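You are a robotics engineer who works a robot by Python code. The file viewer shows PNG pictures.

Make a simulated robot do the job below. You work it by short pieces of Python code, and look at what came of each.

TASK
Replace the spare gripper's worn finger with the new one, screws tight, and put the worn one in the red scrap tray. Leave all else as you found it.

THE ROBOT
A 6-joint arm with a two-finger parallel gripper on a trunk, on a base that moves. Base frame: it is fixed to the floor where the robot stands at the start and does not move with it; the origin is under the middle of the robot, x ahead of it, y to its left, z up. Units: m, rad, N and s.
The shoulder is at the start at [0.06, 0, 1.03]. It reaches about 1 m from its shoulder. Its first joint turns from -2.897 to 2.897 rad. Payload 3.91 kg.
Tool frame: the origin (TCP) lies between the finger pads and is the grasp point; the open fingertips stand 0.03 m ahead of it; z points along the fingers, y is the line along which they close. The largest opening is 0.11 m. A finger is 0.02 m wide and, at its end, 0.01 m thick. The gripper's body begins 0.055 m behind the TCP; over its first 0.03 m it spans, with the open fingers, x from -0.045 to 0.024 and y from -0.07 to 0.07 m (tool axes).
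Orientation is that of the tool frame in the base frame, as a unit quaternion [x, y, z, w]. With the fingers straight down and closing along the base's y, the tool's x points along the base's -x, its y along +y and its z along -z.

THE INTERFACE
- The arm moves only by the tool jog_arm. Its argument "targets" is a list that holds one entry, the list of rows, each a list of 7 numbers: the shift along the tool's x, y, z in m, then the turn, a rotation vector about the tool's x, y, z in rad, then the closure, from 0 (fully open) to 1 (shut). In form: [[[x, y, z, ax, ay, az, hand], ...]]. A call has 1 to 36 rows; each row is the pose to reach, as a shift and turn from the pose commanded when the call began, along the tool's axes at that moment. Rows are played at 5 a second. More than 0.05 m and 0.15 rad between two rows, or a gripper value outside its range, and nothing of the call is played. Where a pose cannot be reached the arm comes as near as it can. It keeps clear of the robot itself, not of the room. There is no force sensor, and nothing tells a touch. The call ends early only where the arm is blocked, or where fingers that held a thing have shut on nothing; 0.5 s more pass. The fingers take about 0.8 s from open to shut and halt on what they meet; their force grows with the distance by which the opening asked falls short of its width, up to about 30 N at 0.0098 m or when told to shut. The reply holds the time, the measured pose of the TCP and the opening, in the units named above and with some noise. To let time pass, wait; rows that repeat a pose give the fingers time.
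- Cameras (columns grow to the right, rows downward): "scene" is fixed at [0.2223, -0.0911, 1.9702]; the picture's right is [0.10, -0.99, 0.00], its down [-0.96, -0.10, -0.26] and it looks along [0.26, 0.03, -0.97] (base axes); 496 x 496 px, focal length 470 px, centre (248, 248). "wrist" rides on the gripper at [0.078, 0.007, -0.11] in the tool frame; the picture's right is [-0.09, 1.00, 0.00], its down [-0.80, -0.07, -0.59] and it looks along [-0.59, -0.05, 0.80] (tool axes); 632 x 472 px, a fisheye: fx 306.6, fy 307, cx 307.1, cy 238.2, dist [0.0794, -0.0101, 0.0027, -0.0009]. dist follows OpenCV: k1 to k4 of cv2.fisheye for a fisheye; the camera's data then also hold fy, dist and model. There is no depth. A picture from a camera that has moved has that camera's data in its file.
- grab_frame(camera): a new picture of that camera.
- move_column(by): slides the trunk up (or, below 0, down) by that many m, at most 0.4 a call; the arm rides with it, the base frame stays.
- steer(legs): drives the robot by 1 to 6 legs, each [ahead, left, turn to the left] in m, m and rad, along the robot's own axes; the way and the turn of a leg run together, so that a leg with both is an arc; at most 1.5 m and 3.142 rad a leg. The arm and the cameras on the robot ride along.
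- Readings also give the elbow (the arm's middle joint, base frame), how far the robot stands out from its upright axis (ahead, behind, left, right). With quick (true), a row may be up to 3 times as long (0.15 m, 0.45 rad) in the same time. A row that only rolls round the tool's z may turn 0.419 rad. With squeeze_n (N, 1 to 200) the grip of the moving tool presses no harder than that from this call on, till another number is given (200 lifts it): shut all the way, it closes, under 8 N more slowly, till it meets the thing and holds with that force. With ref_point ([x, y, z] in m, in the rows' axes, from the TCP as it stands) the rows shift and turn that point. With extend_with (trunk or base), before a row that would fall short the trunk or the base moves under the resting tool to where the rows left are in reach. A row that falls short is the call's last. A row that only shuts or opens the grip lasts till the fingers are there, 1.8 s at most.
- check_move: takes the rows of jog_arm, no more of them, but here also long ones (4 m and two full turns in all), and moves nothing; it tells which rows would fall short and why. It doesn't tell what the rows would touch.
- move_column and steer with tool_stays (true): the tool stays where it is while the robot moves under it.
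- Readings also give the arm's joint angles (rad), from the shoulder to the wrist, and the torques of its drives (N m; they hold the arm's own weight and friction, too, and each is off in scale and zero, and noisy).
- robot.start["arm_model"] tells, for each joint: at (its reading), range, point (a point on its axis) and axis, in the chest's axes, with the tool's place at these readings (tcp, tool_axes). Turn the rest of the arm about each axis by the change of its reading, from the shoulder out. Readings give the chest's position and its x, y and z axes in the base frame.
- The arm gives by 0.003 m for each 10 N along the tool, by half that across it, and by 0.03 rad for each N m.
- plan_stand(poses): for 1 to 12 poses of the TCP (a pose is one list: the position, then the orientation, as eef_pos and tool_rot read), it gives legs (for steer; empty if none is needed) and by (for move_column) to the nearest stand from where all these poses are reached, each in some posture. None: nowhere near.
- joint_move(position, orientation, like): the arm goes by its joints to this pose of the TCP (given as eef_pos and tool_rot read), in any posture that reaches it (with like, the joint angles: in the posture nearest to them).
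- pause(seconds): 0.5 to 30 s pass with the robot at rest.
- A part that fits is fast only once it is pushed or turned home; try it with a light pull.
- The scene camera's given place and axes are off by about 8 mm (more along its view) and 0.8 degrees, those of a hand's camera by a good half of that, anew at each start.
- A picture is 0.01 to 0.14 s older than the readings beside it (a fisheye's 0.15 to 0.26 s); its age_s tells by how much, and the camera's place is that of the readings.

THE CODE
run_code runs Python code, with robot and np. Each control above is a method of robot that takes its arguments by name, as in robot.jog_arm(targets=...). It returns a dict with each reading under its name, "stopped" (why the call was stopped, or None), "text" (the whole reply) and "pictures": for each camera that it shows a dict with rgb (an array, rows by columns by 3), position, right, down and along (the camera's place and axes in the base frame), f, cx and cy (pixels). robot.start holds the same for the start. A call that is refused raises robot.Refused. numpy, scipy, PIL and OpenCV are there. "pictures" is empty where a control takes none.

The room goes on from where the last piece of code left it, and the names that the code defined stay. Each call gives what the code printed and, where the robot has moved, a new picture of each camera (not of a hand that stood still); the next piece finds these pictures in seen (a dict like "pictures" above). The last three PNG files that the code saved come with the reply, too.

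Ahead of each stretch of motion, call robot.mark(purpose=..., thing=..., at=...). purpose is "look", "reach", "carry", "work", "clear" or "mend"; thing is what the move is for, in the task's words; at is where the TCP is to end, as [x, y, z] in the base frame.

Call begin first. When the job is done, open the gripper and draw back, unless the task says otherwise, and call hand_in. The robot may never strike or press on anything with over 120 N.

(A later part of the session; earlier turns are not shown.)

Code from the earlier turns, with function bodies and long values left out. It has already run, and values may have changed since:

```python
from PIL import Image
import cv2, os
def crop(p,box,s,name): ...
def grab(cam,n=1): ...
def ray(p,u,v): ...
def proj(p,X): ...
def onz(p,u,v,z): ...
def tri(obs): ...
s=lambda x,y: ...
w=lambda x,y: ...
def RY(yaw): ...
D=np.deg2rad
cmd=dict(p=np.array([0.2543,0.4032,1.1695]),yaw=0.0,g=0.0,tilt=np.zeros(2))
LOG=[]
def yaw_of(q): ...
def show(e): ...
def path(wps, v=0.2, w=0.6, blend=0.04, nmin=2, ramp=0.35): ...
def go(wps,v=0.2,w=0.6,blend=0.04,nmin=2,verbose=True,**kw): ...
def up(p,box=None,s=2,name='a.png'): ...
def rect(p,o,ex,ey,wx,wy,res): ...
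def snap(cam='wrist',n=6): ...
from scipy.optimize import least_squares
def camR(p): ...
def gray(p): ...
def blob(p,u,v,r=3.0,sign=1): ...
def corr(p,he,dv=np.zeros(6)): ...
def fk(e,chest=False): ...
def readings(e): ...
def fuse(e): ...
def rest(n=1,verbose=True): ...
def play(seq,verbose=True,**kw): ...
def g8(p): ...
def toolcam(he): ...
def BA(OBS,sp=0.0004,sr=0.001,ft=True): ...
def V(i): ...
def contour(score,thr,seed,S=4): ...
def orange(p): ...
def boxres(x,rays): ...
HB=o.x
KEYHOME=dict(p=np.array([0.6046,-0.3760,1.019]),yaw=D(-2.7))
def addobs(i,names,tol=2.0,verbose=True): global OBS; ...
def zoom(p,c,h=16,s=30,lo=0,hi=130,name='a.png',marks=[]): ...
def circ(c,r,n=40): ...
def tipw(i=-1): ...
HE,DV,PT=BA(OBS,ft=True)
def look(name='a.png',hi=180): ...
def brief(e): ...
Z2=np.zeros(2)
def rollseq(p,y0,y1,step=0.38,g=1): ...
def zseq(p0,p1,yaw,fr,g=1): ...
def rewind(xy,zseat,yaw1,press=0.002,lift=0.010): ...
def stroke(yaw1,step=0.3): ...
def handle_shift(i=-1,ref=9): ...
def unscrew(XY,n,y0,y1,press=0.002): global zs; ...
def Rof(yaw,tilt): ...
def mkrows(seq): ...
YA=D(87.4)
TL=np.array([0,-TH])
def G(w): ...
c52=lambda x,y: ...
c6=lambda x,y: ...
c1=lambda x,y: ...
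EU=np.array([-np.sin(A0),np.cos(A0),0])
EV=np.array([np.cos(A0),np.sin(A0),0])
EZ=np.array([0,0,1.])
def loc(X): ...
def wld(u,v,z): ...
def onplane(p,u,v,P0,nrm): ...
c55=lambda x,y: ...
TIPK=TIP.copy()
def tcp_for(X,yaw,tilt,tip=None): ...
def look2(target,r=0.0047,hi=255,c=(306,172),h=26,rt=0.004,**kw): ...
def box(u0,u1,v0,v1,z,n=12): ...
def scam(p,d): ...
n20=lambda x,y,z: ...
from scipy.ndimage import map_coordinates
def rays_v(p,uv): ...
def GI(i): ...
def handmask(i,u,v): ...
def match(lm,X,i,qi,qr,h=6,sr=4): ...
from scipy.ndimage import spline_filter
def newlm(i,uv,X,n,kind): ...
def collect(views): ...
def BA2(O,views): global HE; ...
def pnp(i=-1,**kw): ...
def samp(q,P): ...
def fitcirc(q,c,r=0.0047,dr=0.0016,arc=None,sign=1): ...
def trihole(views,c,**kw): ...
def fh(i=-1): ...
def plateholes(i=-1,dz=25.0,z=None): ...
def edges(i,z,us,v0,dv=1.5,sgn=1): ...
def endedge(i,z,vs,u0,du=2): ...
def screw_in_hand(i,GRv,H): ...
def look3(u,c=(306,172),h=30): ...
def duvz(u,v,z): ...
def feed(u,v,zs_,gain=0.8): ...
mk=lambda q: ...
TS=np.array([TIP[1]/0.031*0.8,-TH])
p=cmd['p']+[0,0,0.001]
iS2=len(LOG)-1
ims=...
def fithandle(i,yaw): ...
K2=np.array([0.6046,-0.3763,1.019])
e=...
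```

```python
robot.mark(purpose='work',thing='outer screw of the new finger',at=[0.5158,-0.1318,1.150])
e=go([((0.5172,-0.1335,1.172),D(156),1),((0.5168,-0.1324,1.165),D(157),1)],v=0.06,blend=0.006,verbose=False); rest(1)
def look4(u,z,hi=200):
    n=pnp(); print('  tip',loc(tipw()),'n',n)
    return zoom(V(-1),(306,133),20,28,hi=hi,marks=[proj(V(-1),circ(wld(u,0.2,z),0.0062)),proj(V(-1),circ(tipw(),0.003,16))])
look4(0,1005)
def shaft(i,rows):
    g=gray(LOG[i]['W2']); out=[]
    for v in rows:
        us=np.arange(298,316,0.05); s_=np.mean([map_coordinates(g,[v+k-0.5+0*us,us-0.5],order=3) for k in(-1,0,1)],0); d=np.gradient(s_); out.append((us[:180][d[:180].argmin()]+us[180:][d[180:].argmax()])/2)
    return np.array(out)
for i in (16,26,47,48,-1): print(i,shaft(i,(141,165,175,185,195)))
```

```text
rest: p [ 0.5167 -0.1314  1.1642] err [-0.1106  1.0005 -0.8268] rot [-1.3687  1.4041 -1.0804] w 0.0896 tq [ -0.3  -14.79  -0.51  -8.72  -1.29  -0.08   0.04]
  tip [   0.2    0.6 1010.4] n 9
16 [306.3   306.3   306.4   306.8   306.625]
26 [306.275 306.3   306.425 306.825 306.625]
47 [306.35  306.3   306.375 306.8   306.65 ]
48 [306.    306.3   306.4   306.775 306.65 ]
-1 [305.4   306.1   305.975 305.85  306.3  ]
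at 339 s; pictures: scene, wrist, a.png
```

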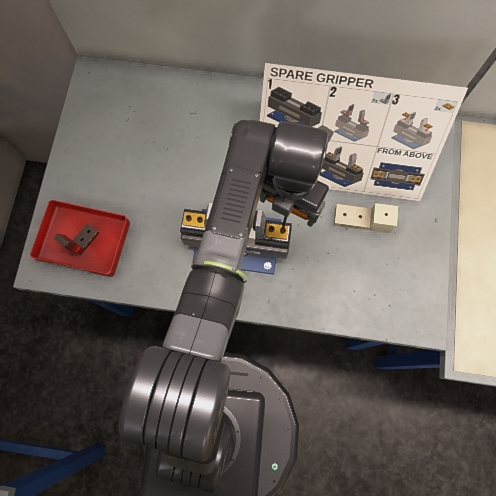

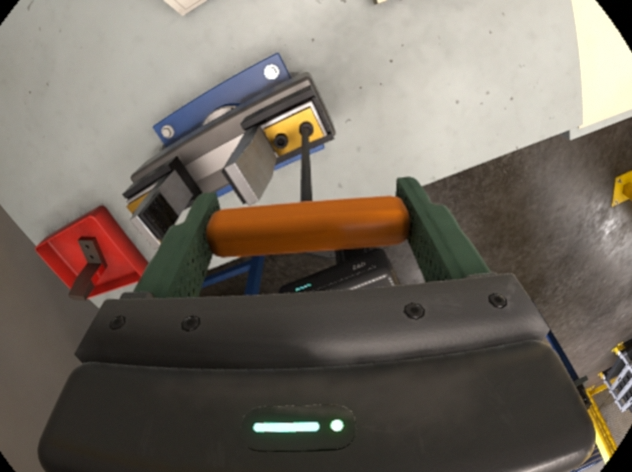

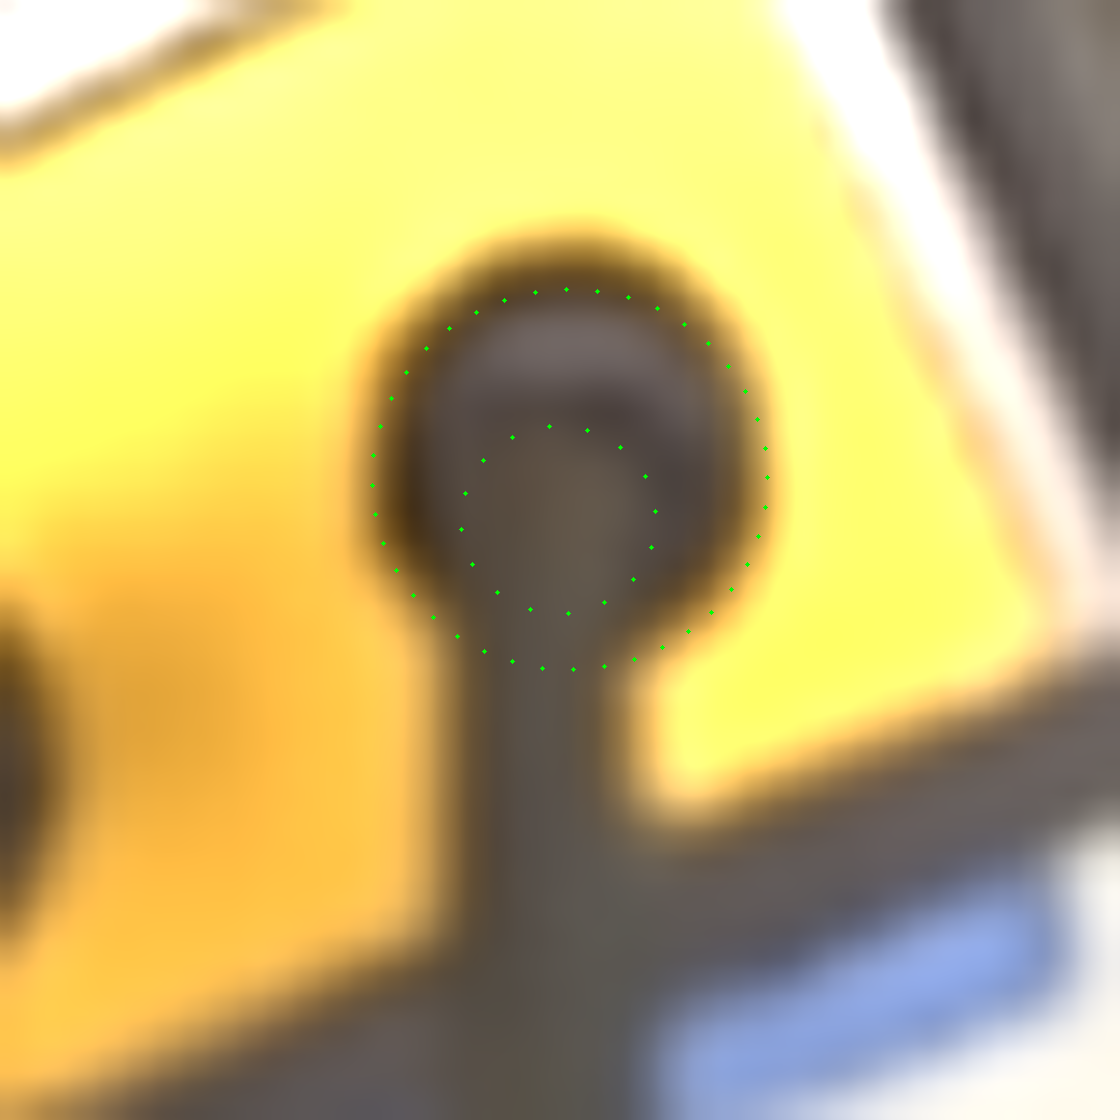

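```python
TIP=np.array([-0.0002,-0.0009,0.154]); L=loc(tipw()); print(L)
p=cmd['p']+duvz(0.0-L[0],0.2-L[1],0)*0.8
e=go([(np.r_[p[:2],1.1625],None,1),(np.r_[p[:2],1.155],None,1)],v=0.015,verbose=False); brief(e); rest(1,False); look4(0,1005);
```

```text
[   0.7    0.9 1010.4]
#121 yaw 157.0 lag 0.6 mrad  z 1.1549 (cmd 1.1550) tip [ 0.516  -0.1312  1.0009] w 0.0896 q7 -2.88 tq [-0.61, -14.61, -0.42, -7.81, -0.95, -0.21, 0.02]
  tip [   0.1    0.1 1001.4] n 8
at 341 s; pictures: scene, wrist, a.png
```

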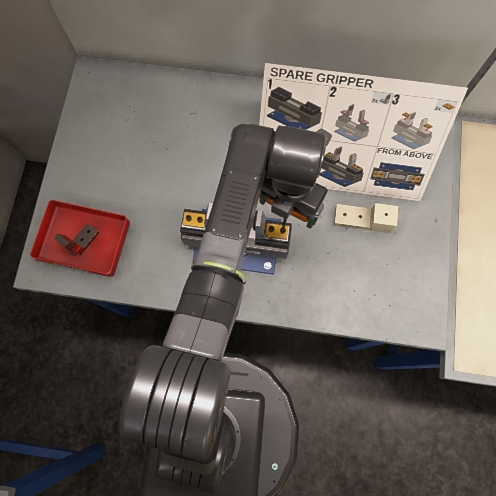

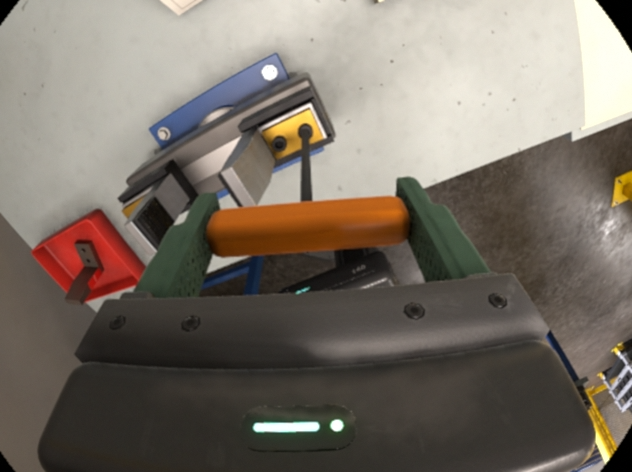

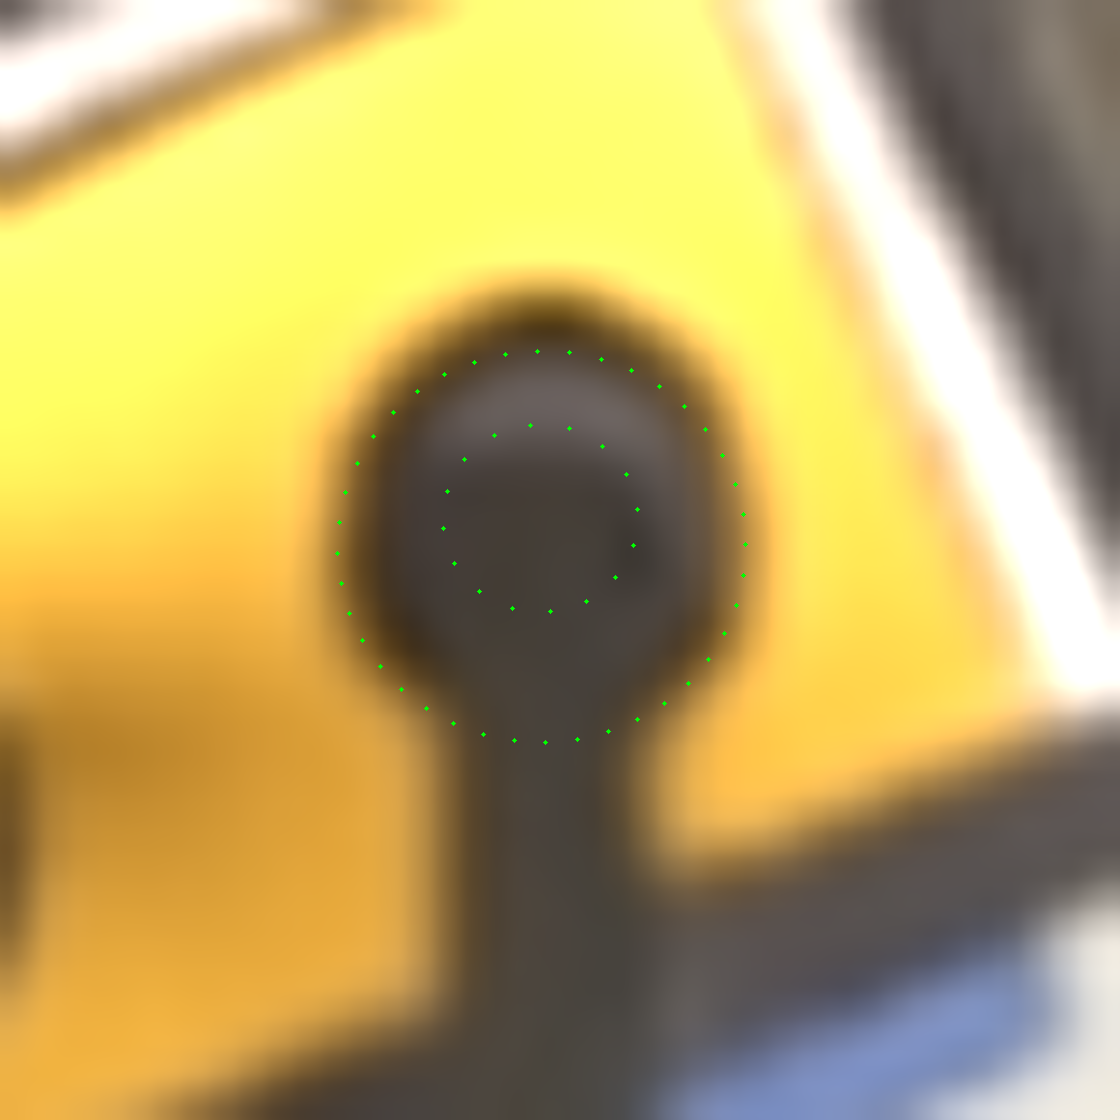

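```python
def off(yaw): return RY(yaw).apply([TIP[0],TIP[1],0])
def rollseq2(c,y0,y1,step=0.36):
    return [(np.array(c)-off(y),y,1,Z2) for _,y,_,_ in rollseq(c,y0,y1,step)]
def axis_cmd(): return cmd['p']+off(cmd['yaw'])
def meas(tag=''):
    rest(1,False); n=pnp(); L=loc(tipw()); e=LOG[-1]; print('   ',tag,'tip',L,'n',n,'tq7',e['joint torques'][6],e['more'][-1]['joint torques'][6],'hs',handle_shift(-1,121),'shaft',shaft(-1,(141,))); return L
e=go([(np.r_[cmd['p'][:2],1.152],None,1)],v=0.015,verbose=False); brief(e); L=meas()
try:
    e=play(rollseq2(axis_cmd(),cmd['yaw'],D(-177),0.3),verbose=False); brief(e); L=meas()
except robot.Refused as ex: print('refused',ex)
look4(0,L[2]+4);
```

```text
#122 yaw 157.0 lag -0.9 mrad  z 1.1548 (cmd 1.1520) tip [ 0.5159 -0.132   1.0008] w 0.0896 q7 -2.88 tq [-0.59, -10.65, -0.69, -5.0, -0.03, -0.01, 0.02]
     tip [   0.     0.2 1001.3] n 10 tq7 0.02 -0.02 hs [0.0094 0.0431] shaft [305.525]
#123 yaw -177.0 lag 0.8 mrad  z 1.1540 (cmd 1.1520) tip [ 0.5153 -0.1324  1.    ] w 0.0896 q7 2.939 tq [-0.21, -12.02, -0.9, -6.48, -0.57, 0.04, -0.02]
     tip [  -0.5    0.  1000.1] n 26 tq7 -0.02 0.02 hs [ 0.8293 -0.1778] shaft [305.5]
  tip [  -0.6    0.  1000.1] n 26
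at 348 s; pictures: scene, wrist, a.png
```

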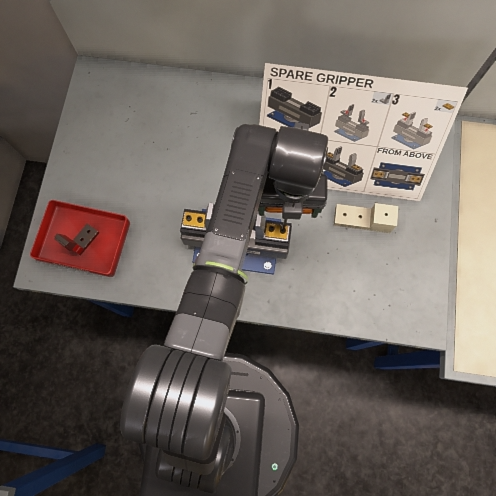

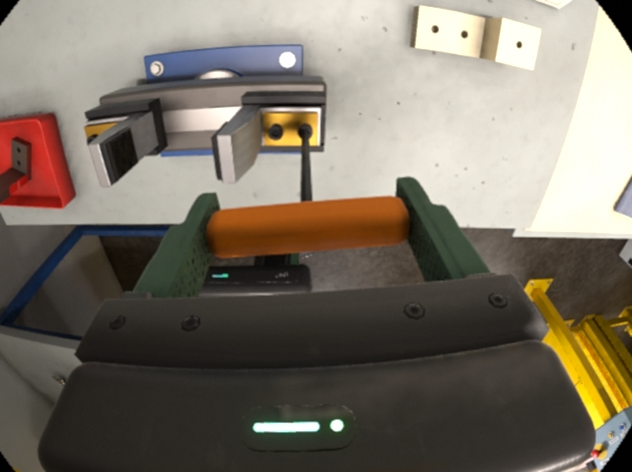

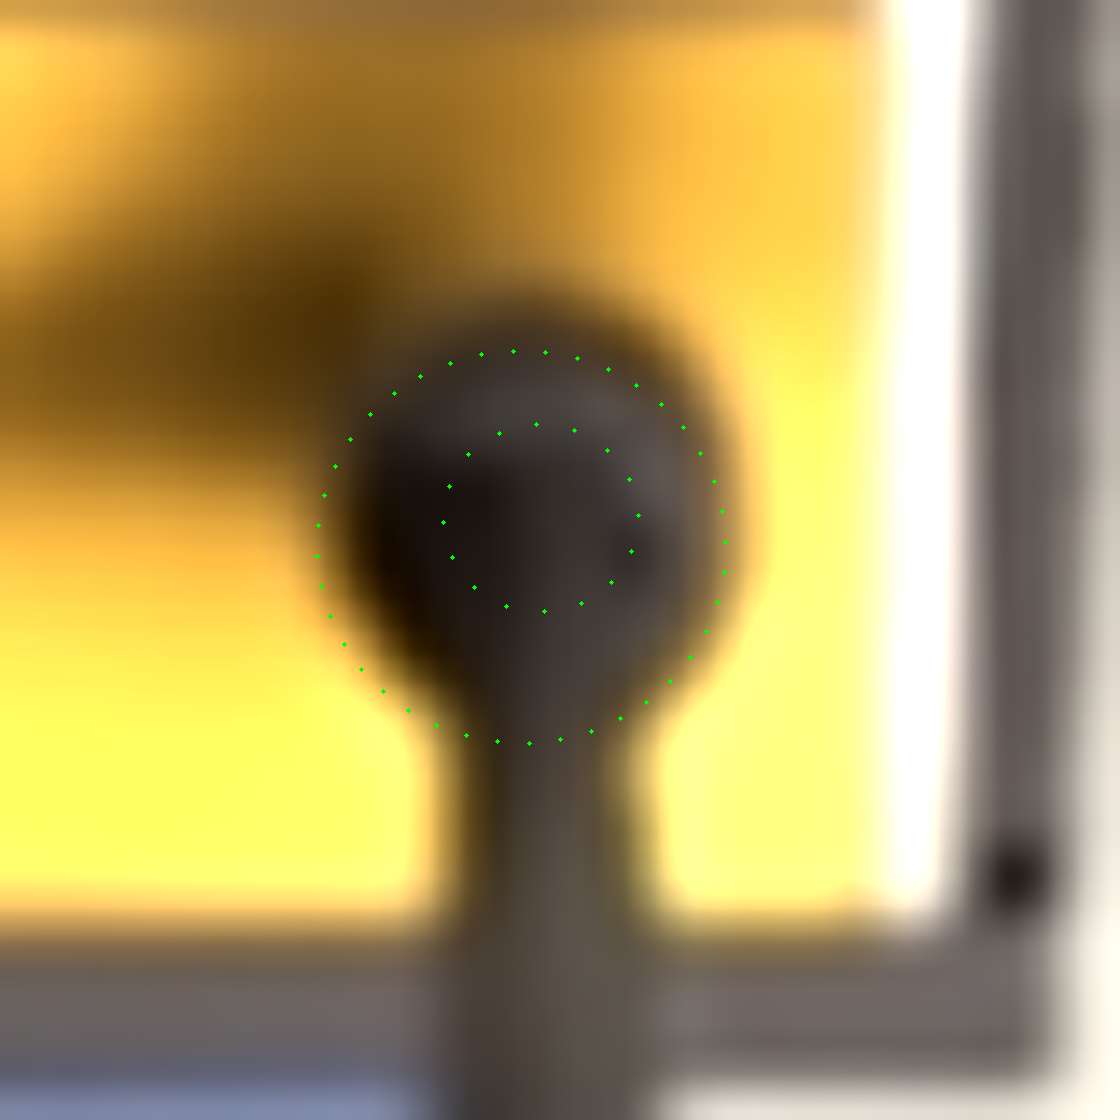

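```python
def rewind2(C,ztcp,yaw1,press=0.003,lift=0.010):
    y0=cmd['yaw']; top=np.r_[C,ztcp+lift]; bot=np.r_[C,ztcp-press]
    seq=zseq(cmd['p'],top-off(y0),y0,[0.3,0.75,1])+rollseq2(top,y0,yaw1)+zseq(top-off(yaw1),bot-off(yaw1),yaw1,[0.25,0.5,0.75,0.92,1])
    e=play(seq,verbose=False); brief(e); return e
def rundown(C,n,y0,y1,zstop):
    global L
    for k in range(n):
        if L[2]-1.05<zstop: return 'near'
        zt=L[2]/1000+0.154-0.0003
        e=rewind2(C,zt,y0)
        if e['p'][2]>zt+0.002 or e['stopped']: return 'not seated'
        e=play(rollseq2(axis_cmd(),y0,y1),verbose=False); brief(e); z0=L[2]; L=meas()
        if z0-L[2]<0.6 or abs(e['joint torques'][6])>0.25: return 'odd'
    return 'ok'
C1=axis_cmd()[:2]; print(C1)
print(rundown(C1,3,D(127),D(-177),996.6))
```

```text
[ 0.5164 -0.132 ]
#124 yaw 127.0 lag -1.2 mrad  z 1.1536 (cmd 1.1508) tip [ 0.5158 -0.132   0.9996] w 0.0896 q7 -2.363 tq [-0.08, -12.11, -0.64, -6.18, -0.82, -0.03, 0.01]
#125 yaw -177.0 lag 7.0 mrad  z 1.1535 (cmd 1.1508) tip [ 0.5148 -0.1313  0.9995] w 0.0896 q7 2.939 tq [-0.65, -12.08, -0.43, -6.23, -0.77, -0.04, -0.03]
     tip [ -0.5   0.2 998.6] n 25 tq7 -0.03 0.05 hs [ 0.829  -0.1623] shaft [305.575]
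#126 yaw 127.0 lag -3.0 mrad  z 1.1533 (cmd 1.1493) tip [ 0.5157 -0.1317  0.9993] w 0.0896 q7 -2.358 tq [0.58, -11.4, -0.7, -4.93, -0.81, -0.19, -0.03]
#127 yaw -177.0 lag 0.1 mrad  z 1.1521 (cmd 1.1493) tip [ 0.5155 -0.1315  0.9981] w 0.0896 q7 2.946 tq [-0.83, -12.13, -0.51, -6.71, -0.67, -0.18, 0.06]
     tip [ -0.4   0.2 997.6] n 26 tq7 0.06 0.02 hs [ 0.8546 -0.173 ] shaft [305.55]
near
at 367 s; pictures: scene, wrist
```

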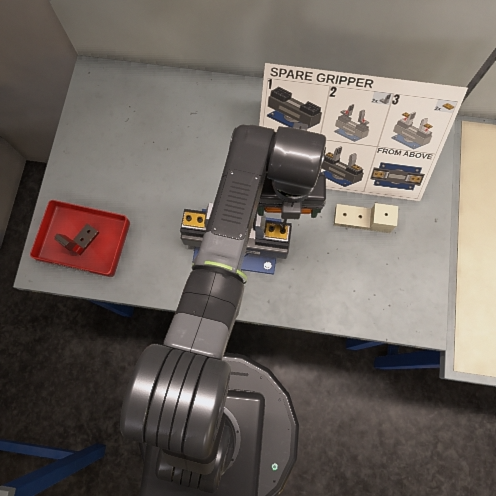

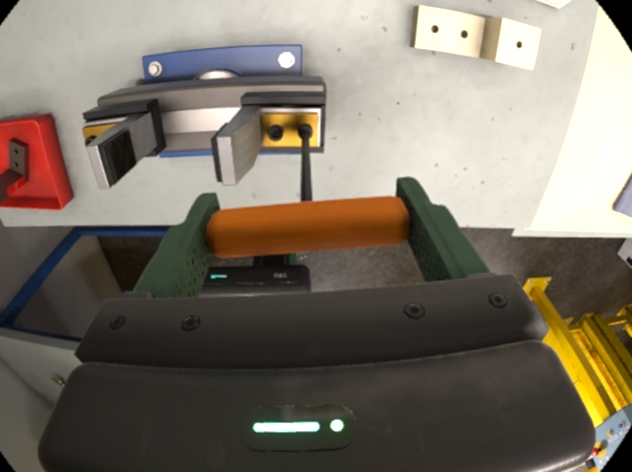

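```python
def reldelta(i,j,tipi,tipj):
    qi=V(i); qj=V(j); a=GI(i); m=np.zeros(a.shape,np.uint8); m[8:265,12:620]=1; m[165:,130:490]=0; m[115:,292:322]=0; m[100:,:135]=0
    f=cv2.goodFeaturesToTrack(np.sqrt(a),150,0.004,8,mask=m,blockSize=5)[:,0]+0.5; d=rays_v(qi,f); X=[]
    for dd in d:
        pz=lambda z:qi['position']+dd*(z-qi['position'][2])/dd[2]
        l=loc(pz(0.98)); t=pz(0.86); l2=loc(pz(1.04))
        if (38<l2[0]<62 or 140<l2[0]<168) and abs(l2[1])<25: X.append([np.nan]*3)
        elif -25<l[0]<228 and abs(l[1])<33: X.append(pz(0.98))
        elif t[0]>0.33 and dd[2]<0: X.append(t)
        else: X.append(qi['position']+dd*min(1.6,1.1/max(0.1,-dd[2])) if t[1]<-0.25 else [np.nan]*3)
    X=np.array(X); ok=~np.isnan(X[:,0]); X=X[ok]; f=f[ok]; sp=spline_filter(a,3); XX=[];U=[]
    for x,uv in zip(X,f):
        mm=match(dict(uv=uv,n=EZ,sp=sp),x,j%len(LOG),qj,qi)
        if mm: XX.append(x);U.append(mm)
    XX=np.array(XX);U=np.array(U)
    o=least_squares(lambda d:((proj(corr(LOG[j]['W2'],HE,d),XX)-U)/0.05).ravel(),DV.get(j%len(LOG),np.zeros(6)),loss='cauchy',x_scale=.001); q2=corr(LOG[j]['W2'],HE,o.x)
    return np.round(((q2['pt']+q2['Rt']@tipj)-(qi['pt']+qi['Rt']@tipi))*1000,2),len(U)
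for a,b in [(8,9),(16,18),(18,20),(20,22),(22,24),(22,26),(36,39),(39,41),(41,43),(43,45),(43,47)]: print(a,b,reldelta(a,b,TIPK,TIPK))
for a,b in [(26,122),(9,123),(9,125),(9,127)]: print(a,b,reldelta(a,b,TIPK,TIP))
```

```text
8 9 (array([ 0.01,  0.01, -0.32]), 102)
16 18 (array([-0.01,  0.03,  1.06]), 139)
18 20 (array([0.11, 0.  , 0.95]), 144)
20 22 (array([-0.06, -0.  ,  0.97]), 144)
22 24 (array([ 0.23, -0.18,  0.68]), 146)
22 26 (array([ 0.43, -0.11,  0.73]), 145)
36 39 (array([-0.24, -0.2 ,  0.94]), 142)
39 41 (array([0.14, 0.07, 1.06]), 144)
41 43 (array([0.08, 0.04, 1.02]), 144)
43 45 (array([-0.32, -0.12,  0.69]), 139)
43 47 (array([-0.5 , -0.26,  0.7 ]), 141)
26 122 (array([-0.86,  0.06,  0.04]), 118)
9 123 (array([-0.22, -0.34,  3.93]), 82)
9 125 (array([-0.03, -0.38,  2.9 ]), 82)
9 127 (array([-0.16, -0.15,  1.84]), 79)
at 367 s; pictures: none, as the robot has not moved
```

```python
L[2]=998.0
print(rundown(C1,1,D(127),D(-177),996.0)); d,n=reldelta(9,-1,TIPK,TIP); print(d,n)
def tighten(C,ztcp,y0,fast,maxsteps=22,lim=0.3):
    e=rewind2(C,ztcp,y0)
    if e['p'][2]>ztcp+0.002 or e['stopped']: return 'not seated'
    if fast>0: e=play(rollseq2(axis_cmd(),y0,y0-fast,0.3),verbose=False); brief(e)
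    return creep(maxsteps,lim)
def creep(maxsteps,lim,step=D(6)):
    for k in range(maxsteps):
        e=LOG[-1]
        if e['joint torques'][6]>lim or e.get('lag',0)>0.016 or e['stopped']: return 'torque'
        if cmd['yaw']-step<D(-177): return 'end'
        y=cmd['yaw']-step; e=play([(axis_cmd()-off(y),y,1,Z2)],verbose=False); brief(e)
    return 'more'
if 0.55<d[2]<1.0: print(tighten(C1,1.1509,D(127),D(d[2]/1.25*360-55)))
print(handle_shift(-1,121))
```

```text
#128 yaw 127.0 lag -0.8 mrad  z 1.1514 (cmd 1.1487) tip [ 0.5158 -0.1318  0.9974] w 0.0896 q7 -2.36 tq [-0.87, -12.48, -0.52, -6.22, -0.85, -0.1, 0.06]
#129 yaw -177.0 lag 3.9 mrad  z 1.1502 (cmd 1.1487) tip [ 0.5171 -0.1317  0.9962] w 0.0896 q7 2.943 tq [-0.91, -12.69, 0.03, -5.71, -0.49, -0.07, -0.08]
     tip [ -0.2   0.4 996.2] n 26 tq7 -0.08 0.04 hs [ 0.8064 -0.1463] shaft [305.575]
ok
[ 0.16 -0.29  0.86] 85
#130 yaw 127.0 lag -1.8 mrad  z 1.1503 (cmd 1.1479) tip [ 0.5157 -0.1316  0.9963] w 0.0896 q7 -2.36 tq [0.29, -11.51, -0.35, -6.1, -0.77, -0.2, -0.06]
#131 yaw -65.7 lag -1.0 mrad  z 1.1502 (cmd 1.1479) tip [ 0.5162 -0.132   0.9962] w 0.0896 q7 1.007 tq [0.08, -12.22, -0.4, -5.88, -0.58, -0.14, -0.03]
#132 yaw -71.7 lag 6.6 mrad  z 1.1502 (cmd 1.1479) tip [ 0.5166 -0.1323  0.9962] w 0.0896 q7 1.103 tq [-0.44, -12.71, -0.06, -5.57, -0.17, 0.03, -0.03]
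#133 yaw -77.7 lag 1.8 mrad  z 1.1503 (cmd 1.1479) tip [ 0.5153 -0.1321  0.9963] w 0.0896 q7 1.213 tq [-0.71, -12.31, -0.39, -6.35, -0.4, 0.02, 0.08]
#134 yaw -83.7 lag 6.6 mrad  z 1.1501 (cmd 1.1479) tip [ 0.5158 -0.1331  0.9961] w 0.0896 q7 1.312 tq [-1.06, -12.17, -0.6, -5.86, -0.4, -0.09, 0.06]
#135 yaw -89.7 lag 4.6 mrad  z 1.1499 (cmd 1.1479) tip [ 0.5159 -0.1327  0.9959] w 0.0896 q7 1.419 tq [-0.37, -11.94, -0.68, -6.38, -0.14, 0.04, 0.04]
#136 yaw -95.7 lag 7.5 mrad  z 1.1503 (cmd 1.1479) tip [ 0.5151 -0.1326  0.9963] w 0.0896 q7 1.52 tq [-0.15, -12.14, -0.18, -6.25, -0.59, 0.14, 0.27]
#137 yaw -101.7 lag 11.5 mrad  z 1.1493 (cmd 1.1479) tip [ 0.5155 -0.1324  0.9953] w 0.0896 q7 1.621 tq [-0.12, -11.95, 0.11, -6.78, -0.33, 0.06, 0.25]
#138 yaw -107.7 lag 19.9 mrad  z 1.1498 (cmd 1.1479) tip [ 0.515  -0.1332  0.9958] w 0.0896 q7 1.719 tq [-0.84, -12.43, -0.62, -6.32, -0.41, -0.63, 0.38]
torque
[ 0.3611 -0.168 ]
at 388 s; pictures: scene, wrist
```

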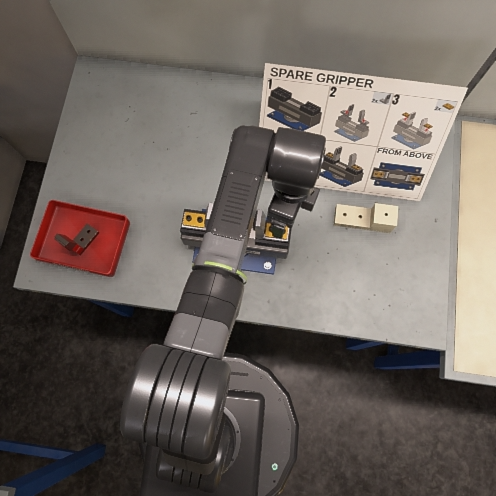

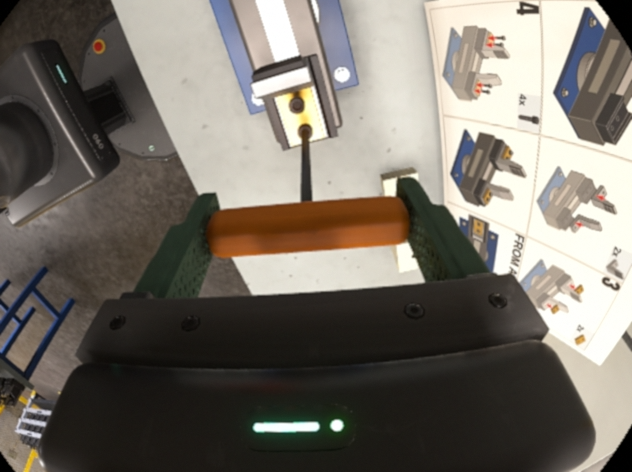

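```python
y=cmd['yaw']-D(4); e=play([(axis_cmd()-off(y),y,1,Z2)],verbose=False); brief(e); rest(1); print(handle_shift(-1,138))
```

```text
#139 yaw -111.7 lag 15.4 mrad  z 1.1500 (cmd 1.1479) tip [ 0.5157 -0.1321  0.996 ] w 0.0896 q7 1.791 tq [-0.35, -11.81, -0.51, -7.03, -0.39, -0.37, 0.45]
  rest: p [ 0.5163 -0.1316  1.15  ] err [-1.0169  0.6165  2.0747] rot [-4.2125 -2.1074 14.0605] w 0.0896 tq [ -0.4  -12.26  -0.21  -7.01  -0.52  -0.57   0.41]
[ 0.1686 -0.0462]
at 389 s; pictures: scene, wrist
```

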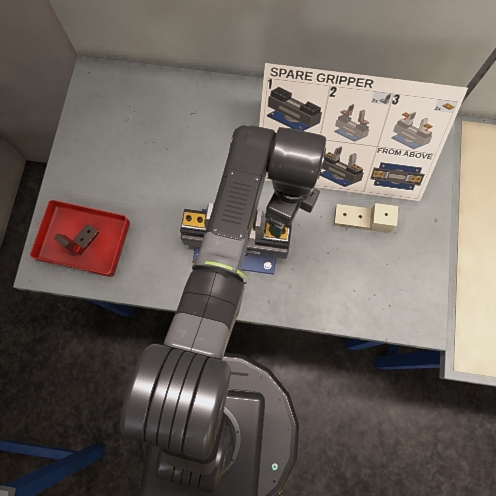

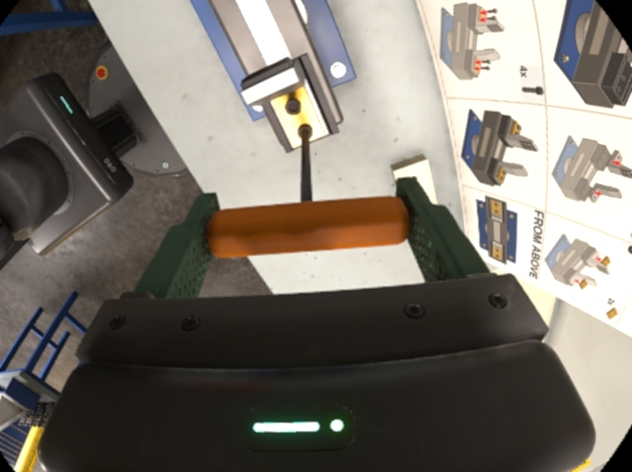

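```python
y=cmd['yaw']-D(5); e=play([(axis_cmd()-off(y),y,1,Z2)],verbose=False); brief(e); rest(1); print(handle_shift(-1,138))
```

```text
#140 yaw -116.7 lag 19.5 mrad  z 1.1500 (cmd 1.1479) tip [ 0.5157 -0.132   0.996 ] w 0.0896 q7 1.874 tq [-0.45, -12.44, -0.62, -6.75, -0.82, -0.76, 0.56]
  rest: p [ 0.5162 -0.1318  1.15  ] err [-1.1218  0.4565  2.0973] rot [-3.2135 -2.1124 18.4958] w 0.0896 tq [ -0.11 -12.24  -0.14  -6.81  -0.82  -0.56   0.47]
[ 0.2528 -0.0454]
at 390 s; pictures: scene, wrist
```

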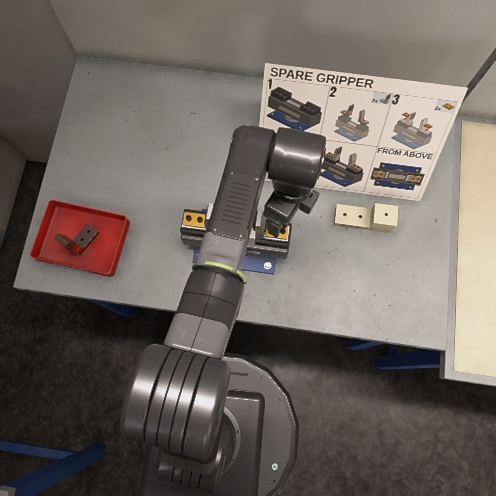

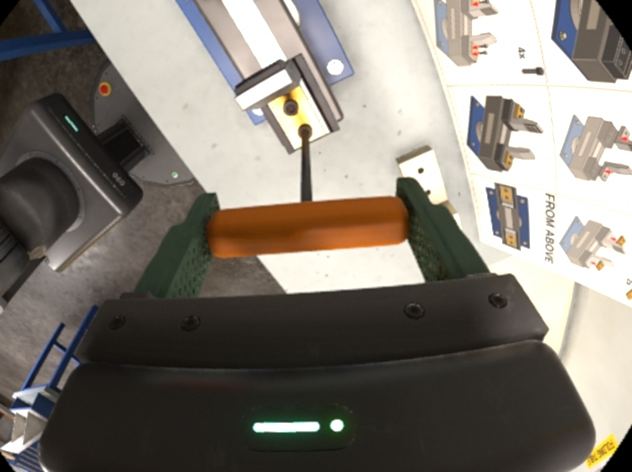

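```python
robot.mark(purpose='work',thing='inner screw of the new finger',at=[0.5168,-0.1068,1.150])
C2=C1+0.025*EU[:2]+[0,-0.0002]; y=cmd['yaw']+D(2)
seq=[(axis_cmd()-off(y),y,1,Z2)]+zseq(axis_cmd()-off(y),np.r_[C1,1.167]-off(y),y,[0.15,0.45,0.8,1])
seq+=[(np.r_[C1+(C2-C1)*f,1.167]-off(y+D(30)*f),y+D(30)*f,1,Z2) for f in (0.1,0.32,0.58,0.83,1)]
seq+=rollseq2(np.r_[C2,1.167],y+D(30),D(160))+zseq(np.r_[C2,1.167]-off(D(160)),np.r_[C2,1.164]-off(D(160)),D(160),[1])
e=play(seq,verbose=False); brief(e); L=meas(); look4(25,1005);
```

```text
#141 yaw 160.0 lag -1.6 mrad  z 1.1634 (cmd 1.1640) tip [ 0.5173 -0.1074  1.0094] w 0.0896 q7 -2.885 tq [0.0, -14.73, -0.44, -8.25, -1.25, -0.19, 0.02]
     tip [  24.5    0.7 1009.5] n 11 tq7 0.02 0.06 hs [0.4465 0.0898] shaft [308.2]
  tip [  24.4    0.6 1009.3] n 10
at 396 s; pictures: scene, wrist, a.png
```

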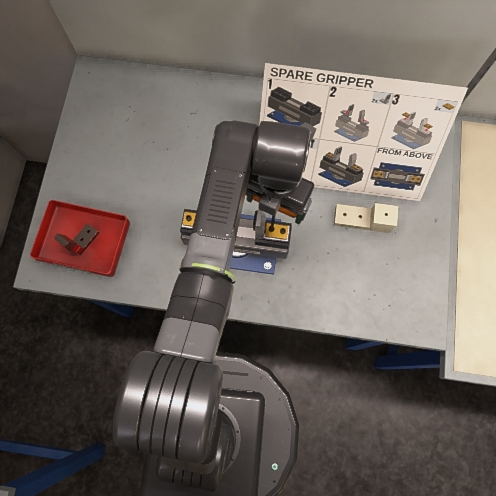

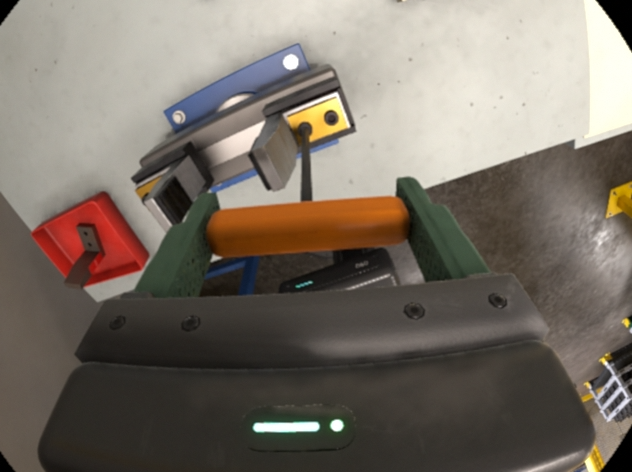

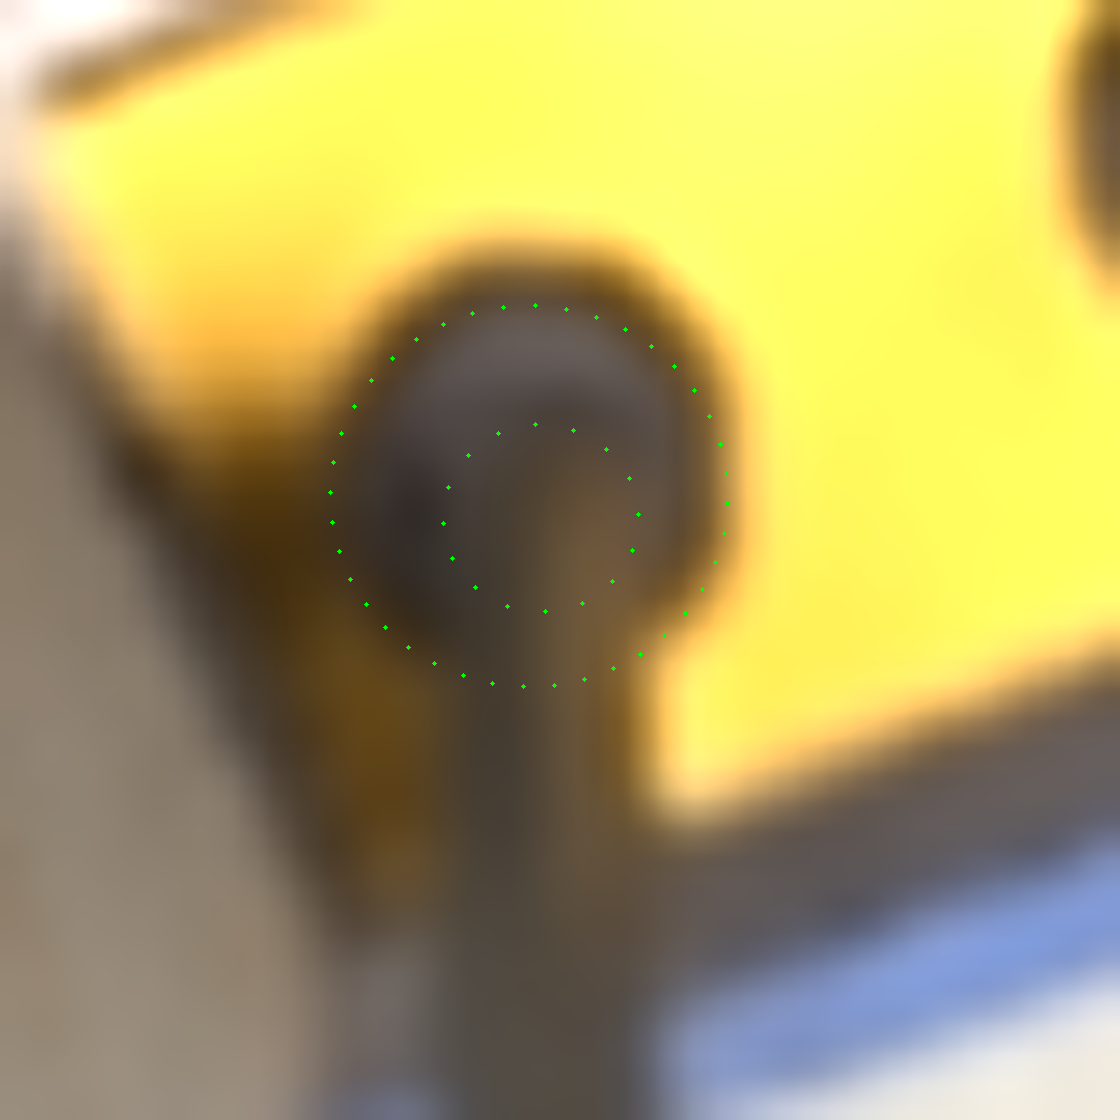

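```python
p=cmd['p']+duvz(0.4,-0.3,0)
e=go([(np.r_[p[:2],1.162],None,1),(np.r_[p[:2],1.1525],None,1)],v=0.015,verbose=False); brief(e); L=meas(); iI=len(LOG)-1
if L[2]<1002.3:
    e=play(rollseq2(axis_cmd(),cmd['yaw'],D(-174),0.3),verbose=False); brief(e); L=meas(); print(reldelta(47,iI,TIPK,TIP)); pnp(28); print(reldelta(28,-1,TIPK,TIP))
look4(25,L[2]+4);
```

```text
#142 yaw 160.0 lag -3.5 mrad  z 1.1544 (cmd 1.1525) tip [ 0.5166 -0.1064  1.0004] w 0.0896 q7 -2.878 tq [-0.84, -12.0, -0.53, -5.6, -0.57, -0.03, 0.07]
     tip [  25.     0.4 1000.7] n 8 tq7 0.07 0.05 hs [0.3443 0.0454] shaft [303.8]
#143 yaw -174.0 lag -0.4 mrad  z 1.1542 (cmd 1.1525) tip [ 0.5169 -0.1076  1.0002] w 0.0896 q7 2.946 tq [-0.23, -12.75, -0.59, -5.98, -0.82, -0.04, 0.03]
     tip [  25.     0.4 1000.2] n 21 tq7 0.03 0.05 hs [ 0.607  -0.1202] shaft [305.625]
(array([0.44, 0.38, 0.13]), 129)
(array([0.07, 0.07, 1.88]), 102)
  tip [  25.1    0.4 1000.1] n 21
at 403 s; pictures: scene, wrist, a.png
```

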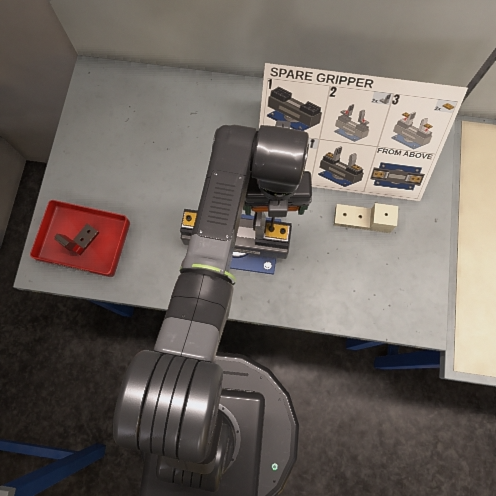

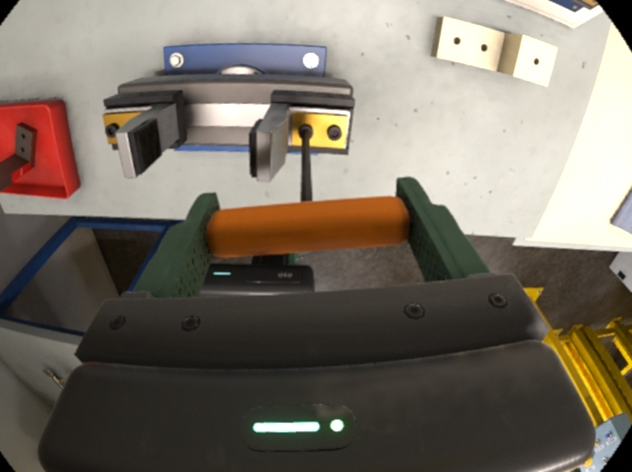

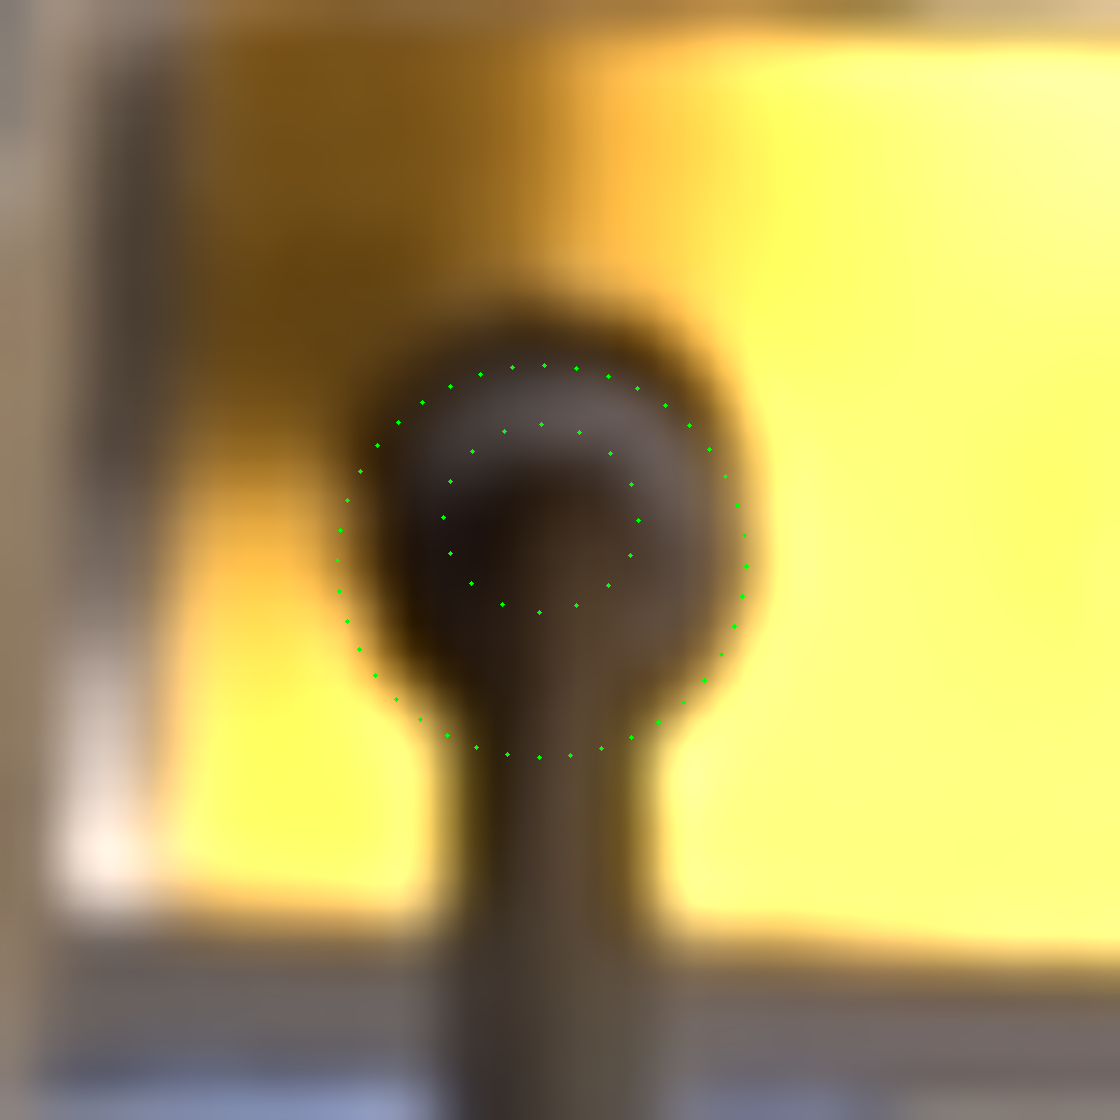

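```python
C2=axis_cmd()[:2]; pnp(29); print(reldelta(29,143,TIPK,TIP))
zrel=0
for k in range(3):
    zt=1.1538+zrel/1000
    e=rewind2(C2,zt,D(130))
    if e['p'][2]>zt+0.002 or e['stopped']: print('not seated'); break
    e=play(rollseq2(axis_cmd(),D(130),D(-174)),verbose=False); brief(e); L=meas()
    d,n=reldelta(143,-1,TIP,TIP); print('   rel',d,reldelta(29,-1,TIPK,TIP)); dz=zrel-d[2]; zrel=d[2]
    if dz<0.7 or e['joint torques'][6]>0.25: print('odd'); break
```

```text
(array([-0.45, -0.8 ,  0.81]), 35)
#144 yaw 130.0 lag -2.7 mrad  z 1.1543 (cmd 1.1508) tip [ 0.5175 -0.1075  1.0003] w 0.0896 q7 -2.356 tq [-0.45, -10.3, -0.25, -5.23, -0.39, -0.43, -0.02]
#145 yaw -174.0 lag 2.6 mrad  z 1.1523 (cmd 1.1508) tip [ 0.5174 -0.1071  0.9983] w 0.0896 q7 2.941 tq [-0.09, -12.2, -0.83, -5.77, -1.02, -0.15, -0.01]
     tip [ 25.2   0.5 998.6] n 20 tq7 -0.01 0.05 hs [ 0.5956 -0.1145] shaft [305.675]
   rel [-0.   -0.04 -1.03] (array([0.49, 0.28, 0.5 ]), 36)
#146 yaw 130.0 lag -1.2 mrad  z 1.1527 (cmd 1.1498) tip [ 0.5182 -0.1068  0.9987] w 0.0896 q7 -2.361 tq [0.05, -10.63, -0.39, -5.54, -0.48, 0.22, 0.05]
#147 yaw -174.0 lag -0.3 mrad  z 1.1516 (cmd 1.1498) tip [ 0.5183 -0.1068  0.9976] w 0.0896 q7 2.944 tq [0.23, -11.64, 0.05, -6.16, -0.54, 0.08, 0.08]
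     tip [ 25.2   0.8 997.9] n 20 tq7 0.08 0.04 hs [ 0.6131 -0.1189] shaft [305.675]
   rel [-0.01  0.06 -2.18] (array([0.1 , 0.7 , 1.83]), 37)
#148 yaw 130.0 lag -0.1 mrad  z 1.1515 (cmd 1.1486) tip [ 0.5172 -0.1062  0.9975] w 0.0896 q7 -2.358 tq [-0.68, -11.31, -0.4, -4.64, -0.65, 0.0, 0.02]
#149 yaw -174.0 lag 1.2 mrad  z 1.1512 (cmd 1.1486) tip [ 0.5164 -0.1066  0.9972] w 0.0896 q7 2.943 tq [0.34, -11.76, -0.51, -5.69, -0.85, -0.1, 0.06]
     tip [ 25.1   0.5 997.2] n 19 tq7 0.06 0.08 hs [ 0.5839 -0.1003] shaft [305.7]
   rel [ 0.05 -0.03 -3.3 ] (array([ 0.02, -0.19, -0.37]), 38)
at 432 s; pictures: scene, wrist
```

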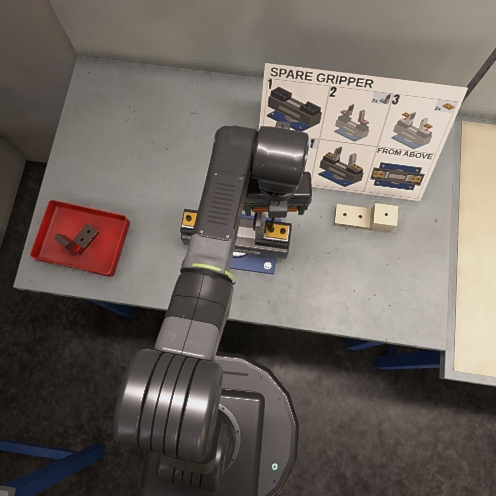

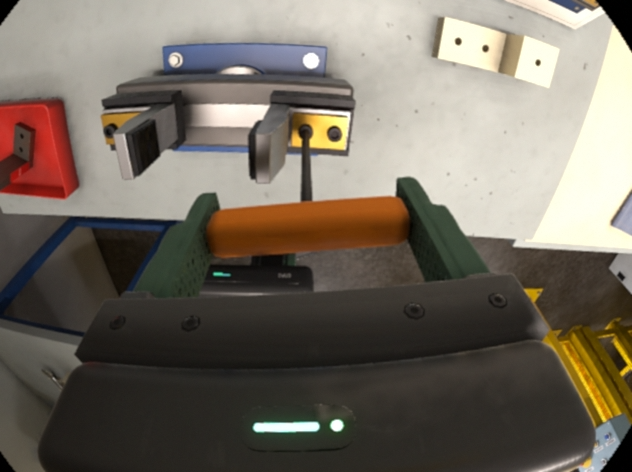

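```python
print(tighten(C2,1.1508,D(130),D(182))); print(handle_shift(-1,138))
```

```text
#150 yaw 130.0 lag -1.0 mrad  z 1.1513 (cmd 1.1478) tip [ 0.5176 -0.107   0.9973] w 0.0896 q7 -2.358 tq [-0.14, -10.47, -0.09, -5.57, -0.63, 0.0, -0.04]
#151 yaw -52.0 lag 1.2 mrad  z 1.1503 (cmd 1.1478) tip [ 0.5168 -0.1076  0.9964] w 0.0896 q7 0.822 tq [-0.94, -10.37, -0.41, -6.09, -0.52, -0.29, -0.01]
#152 yaw -58.0 lag 4.1 mrad  z 1.1498 (cmd 1.1478) tip [ 0.5162 -0.1078  0.9958] w 0.0896 q7 0.922 tq [-1.0, -11.75, -0.37, -6.87, -0.57, -0.16, -0.03]
#153 yaw -64.0 lag 0.2 mrad  z 1.1497 (cmd 1.1478) tip [ 0.5172 -0.1072  0.9957] w 0.0896 q7 1.035 tq [-0.14, -12.32, -0.51, -6.56, -0.3, 0.06, 0.02]
#154 yaw -70.0 lag -0.5 mrad  z 1.1500 (cmd 1.1478) tip [ 0.5173 -0.1072  0.996 ] w 0.0896 q7 1.136 tq [-0.51, -11.63, -0.44, -5.87, -0.62, -0.03, 0.01]
#155 yaw -76.0 lag 4.8 mrad  z 1.1502 (cmd 1.1478) tip [ 0.5167 -0.1074  0.9962] w 0.0896 q7 1.234 tq [-0.69, -11.87, -0.02, -5.77, -0.54, -0.07, 0.04]
#156 yaw -82.0 lag -0.4 mrad  z 1.1497 (cmd 1.1478) tip [ 0.5167 -0.107   0.9957] w 0.0896 q7 1.34 tq [-0.33, -11.73, -0.55, -6.18, -0.64, -0.02, 0.09]
#157 yaw -88.0 lag 7.1 mrad  z 1.1501 (cmd 1.1478) tip [ 0.5157 -0.1067  0.9961] w 0.0896 q7 1.442 tq [-1.24, -11.6, -0.43, -6.26, -0.51, -0.35, 0.1]
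#158 yaw -94.0 lag 5.4 mrad  z 1.1502 (cmd 1.1478) tip [ 0.5172 -0.107   0.9962] w 0.0896 q7 1.545 tq [-1.43, -11.95, -0.51, -5.93, -0.28, 0.02, 0.03]
#159 yaw -100.0 lag 13.5 mrad  z 1.1494 (cmd 1.1478) tip [ 0.5171 -0.1063  0.9954] w 0.0896 q7 1.644 tq [-0.71, -11.52, -0.57, -6.21, -0.46, -0.41, 0.21]
#160 yaw -106.0 lag 13.8 mrad  z 1.1497 (cmd 1.1478) tip [ 0.5159 -0.1065  0.9957] w 0.0896 q7 1.749 tq [-0.17, -11.75, -0.38, -6.33, -0.26, -0.47, 0.3]
#161 yaw -112.0 lag 18.4 mrad  z 1.1498 (cmd 1.1478) tip [ 0.517  -0.1064  0.9958] w 0.0896 q7 1.85 tq [-0.67, -12.06, -0.32, -5.99, -0.31, -0.46, 0.42]
torque
[ 0.0094 -0.003 ]
at 446 s; pictures: scene, wrist
```

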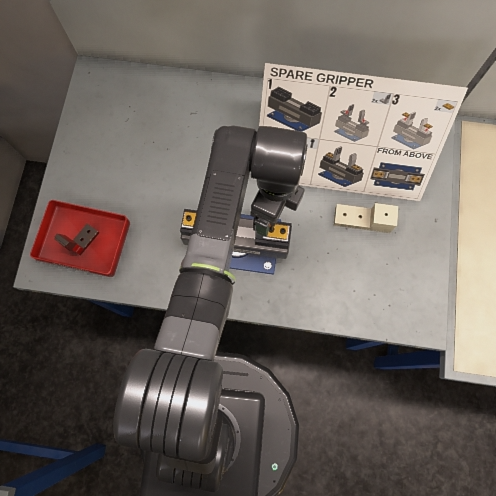

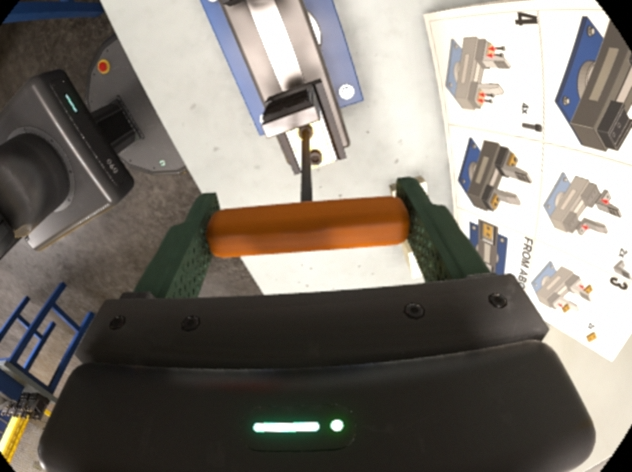

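```python
y=cmd['yaw']-D(6); e=play([(axis_cmd()-off(y),y,1,Z2)],verbose=False); brief(e); rest(1)
robot.mark(purpose='work',thing='outer screw of the new finger',at=[0.5158,-0.1318,1.150])
y=cmd['yaw']+D(2); y1=D(-112)
seq=[(axis_cmd()-off(y),y,1,Z2)]+zseq(axis_cmd()-off(y),np.r_[C2,1.161]-off(y),y,[0.2,0.6,1])
seq+=[(np.r_[C2+(C1-C2)*f,1.161-0.002*f*f]-off(y1),y+(y1-y)*f,1,Z2) for f in (0.15,0.45,0.8,0.96,1)]
e=play(seq,verbose=False); L=meas(); look4(0,1000.2);
```

```text
#162 yaw -118.0 lag 22.2 mrad  z 1.1498 (cmd 1.1478) tip [ 0.5167 -0.1064  0.9958] w 0.0896 q7 1.95 tq [-0.78, -11.72, -0.59, -6.65, -0.22, -0.61, 0.59]
  rest: p [ 0.5173 -0.1062  1.1498] err [-0.8081  0.9152  2.0411] rot [-2.9697 -1.7784 21.4722] w 0.0896 tq [ -1.01 -11.63  -0.55  -6.71  -0.27  -0.54   0.59]
     tip [   0.9   -0.4 1004.9] n 85 tq7 0.07 0.01 hs [ 0.3292 -0.4212] shaft [305.625]
  tip [   0.9   -0.5 1004.9] n 85
at 449 s; pictures: scene, wrist, a.png
```

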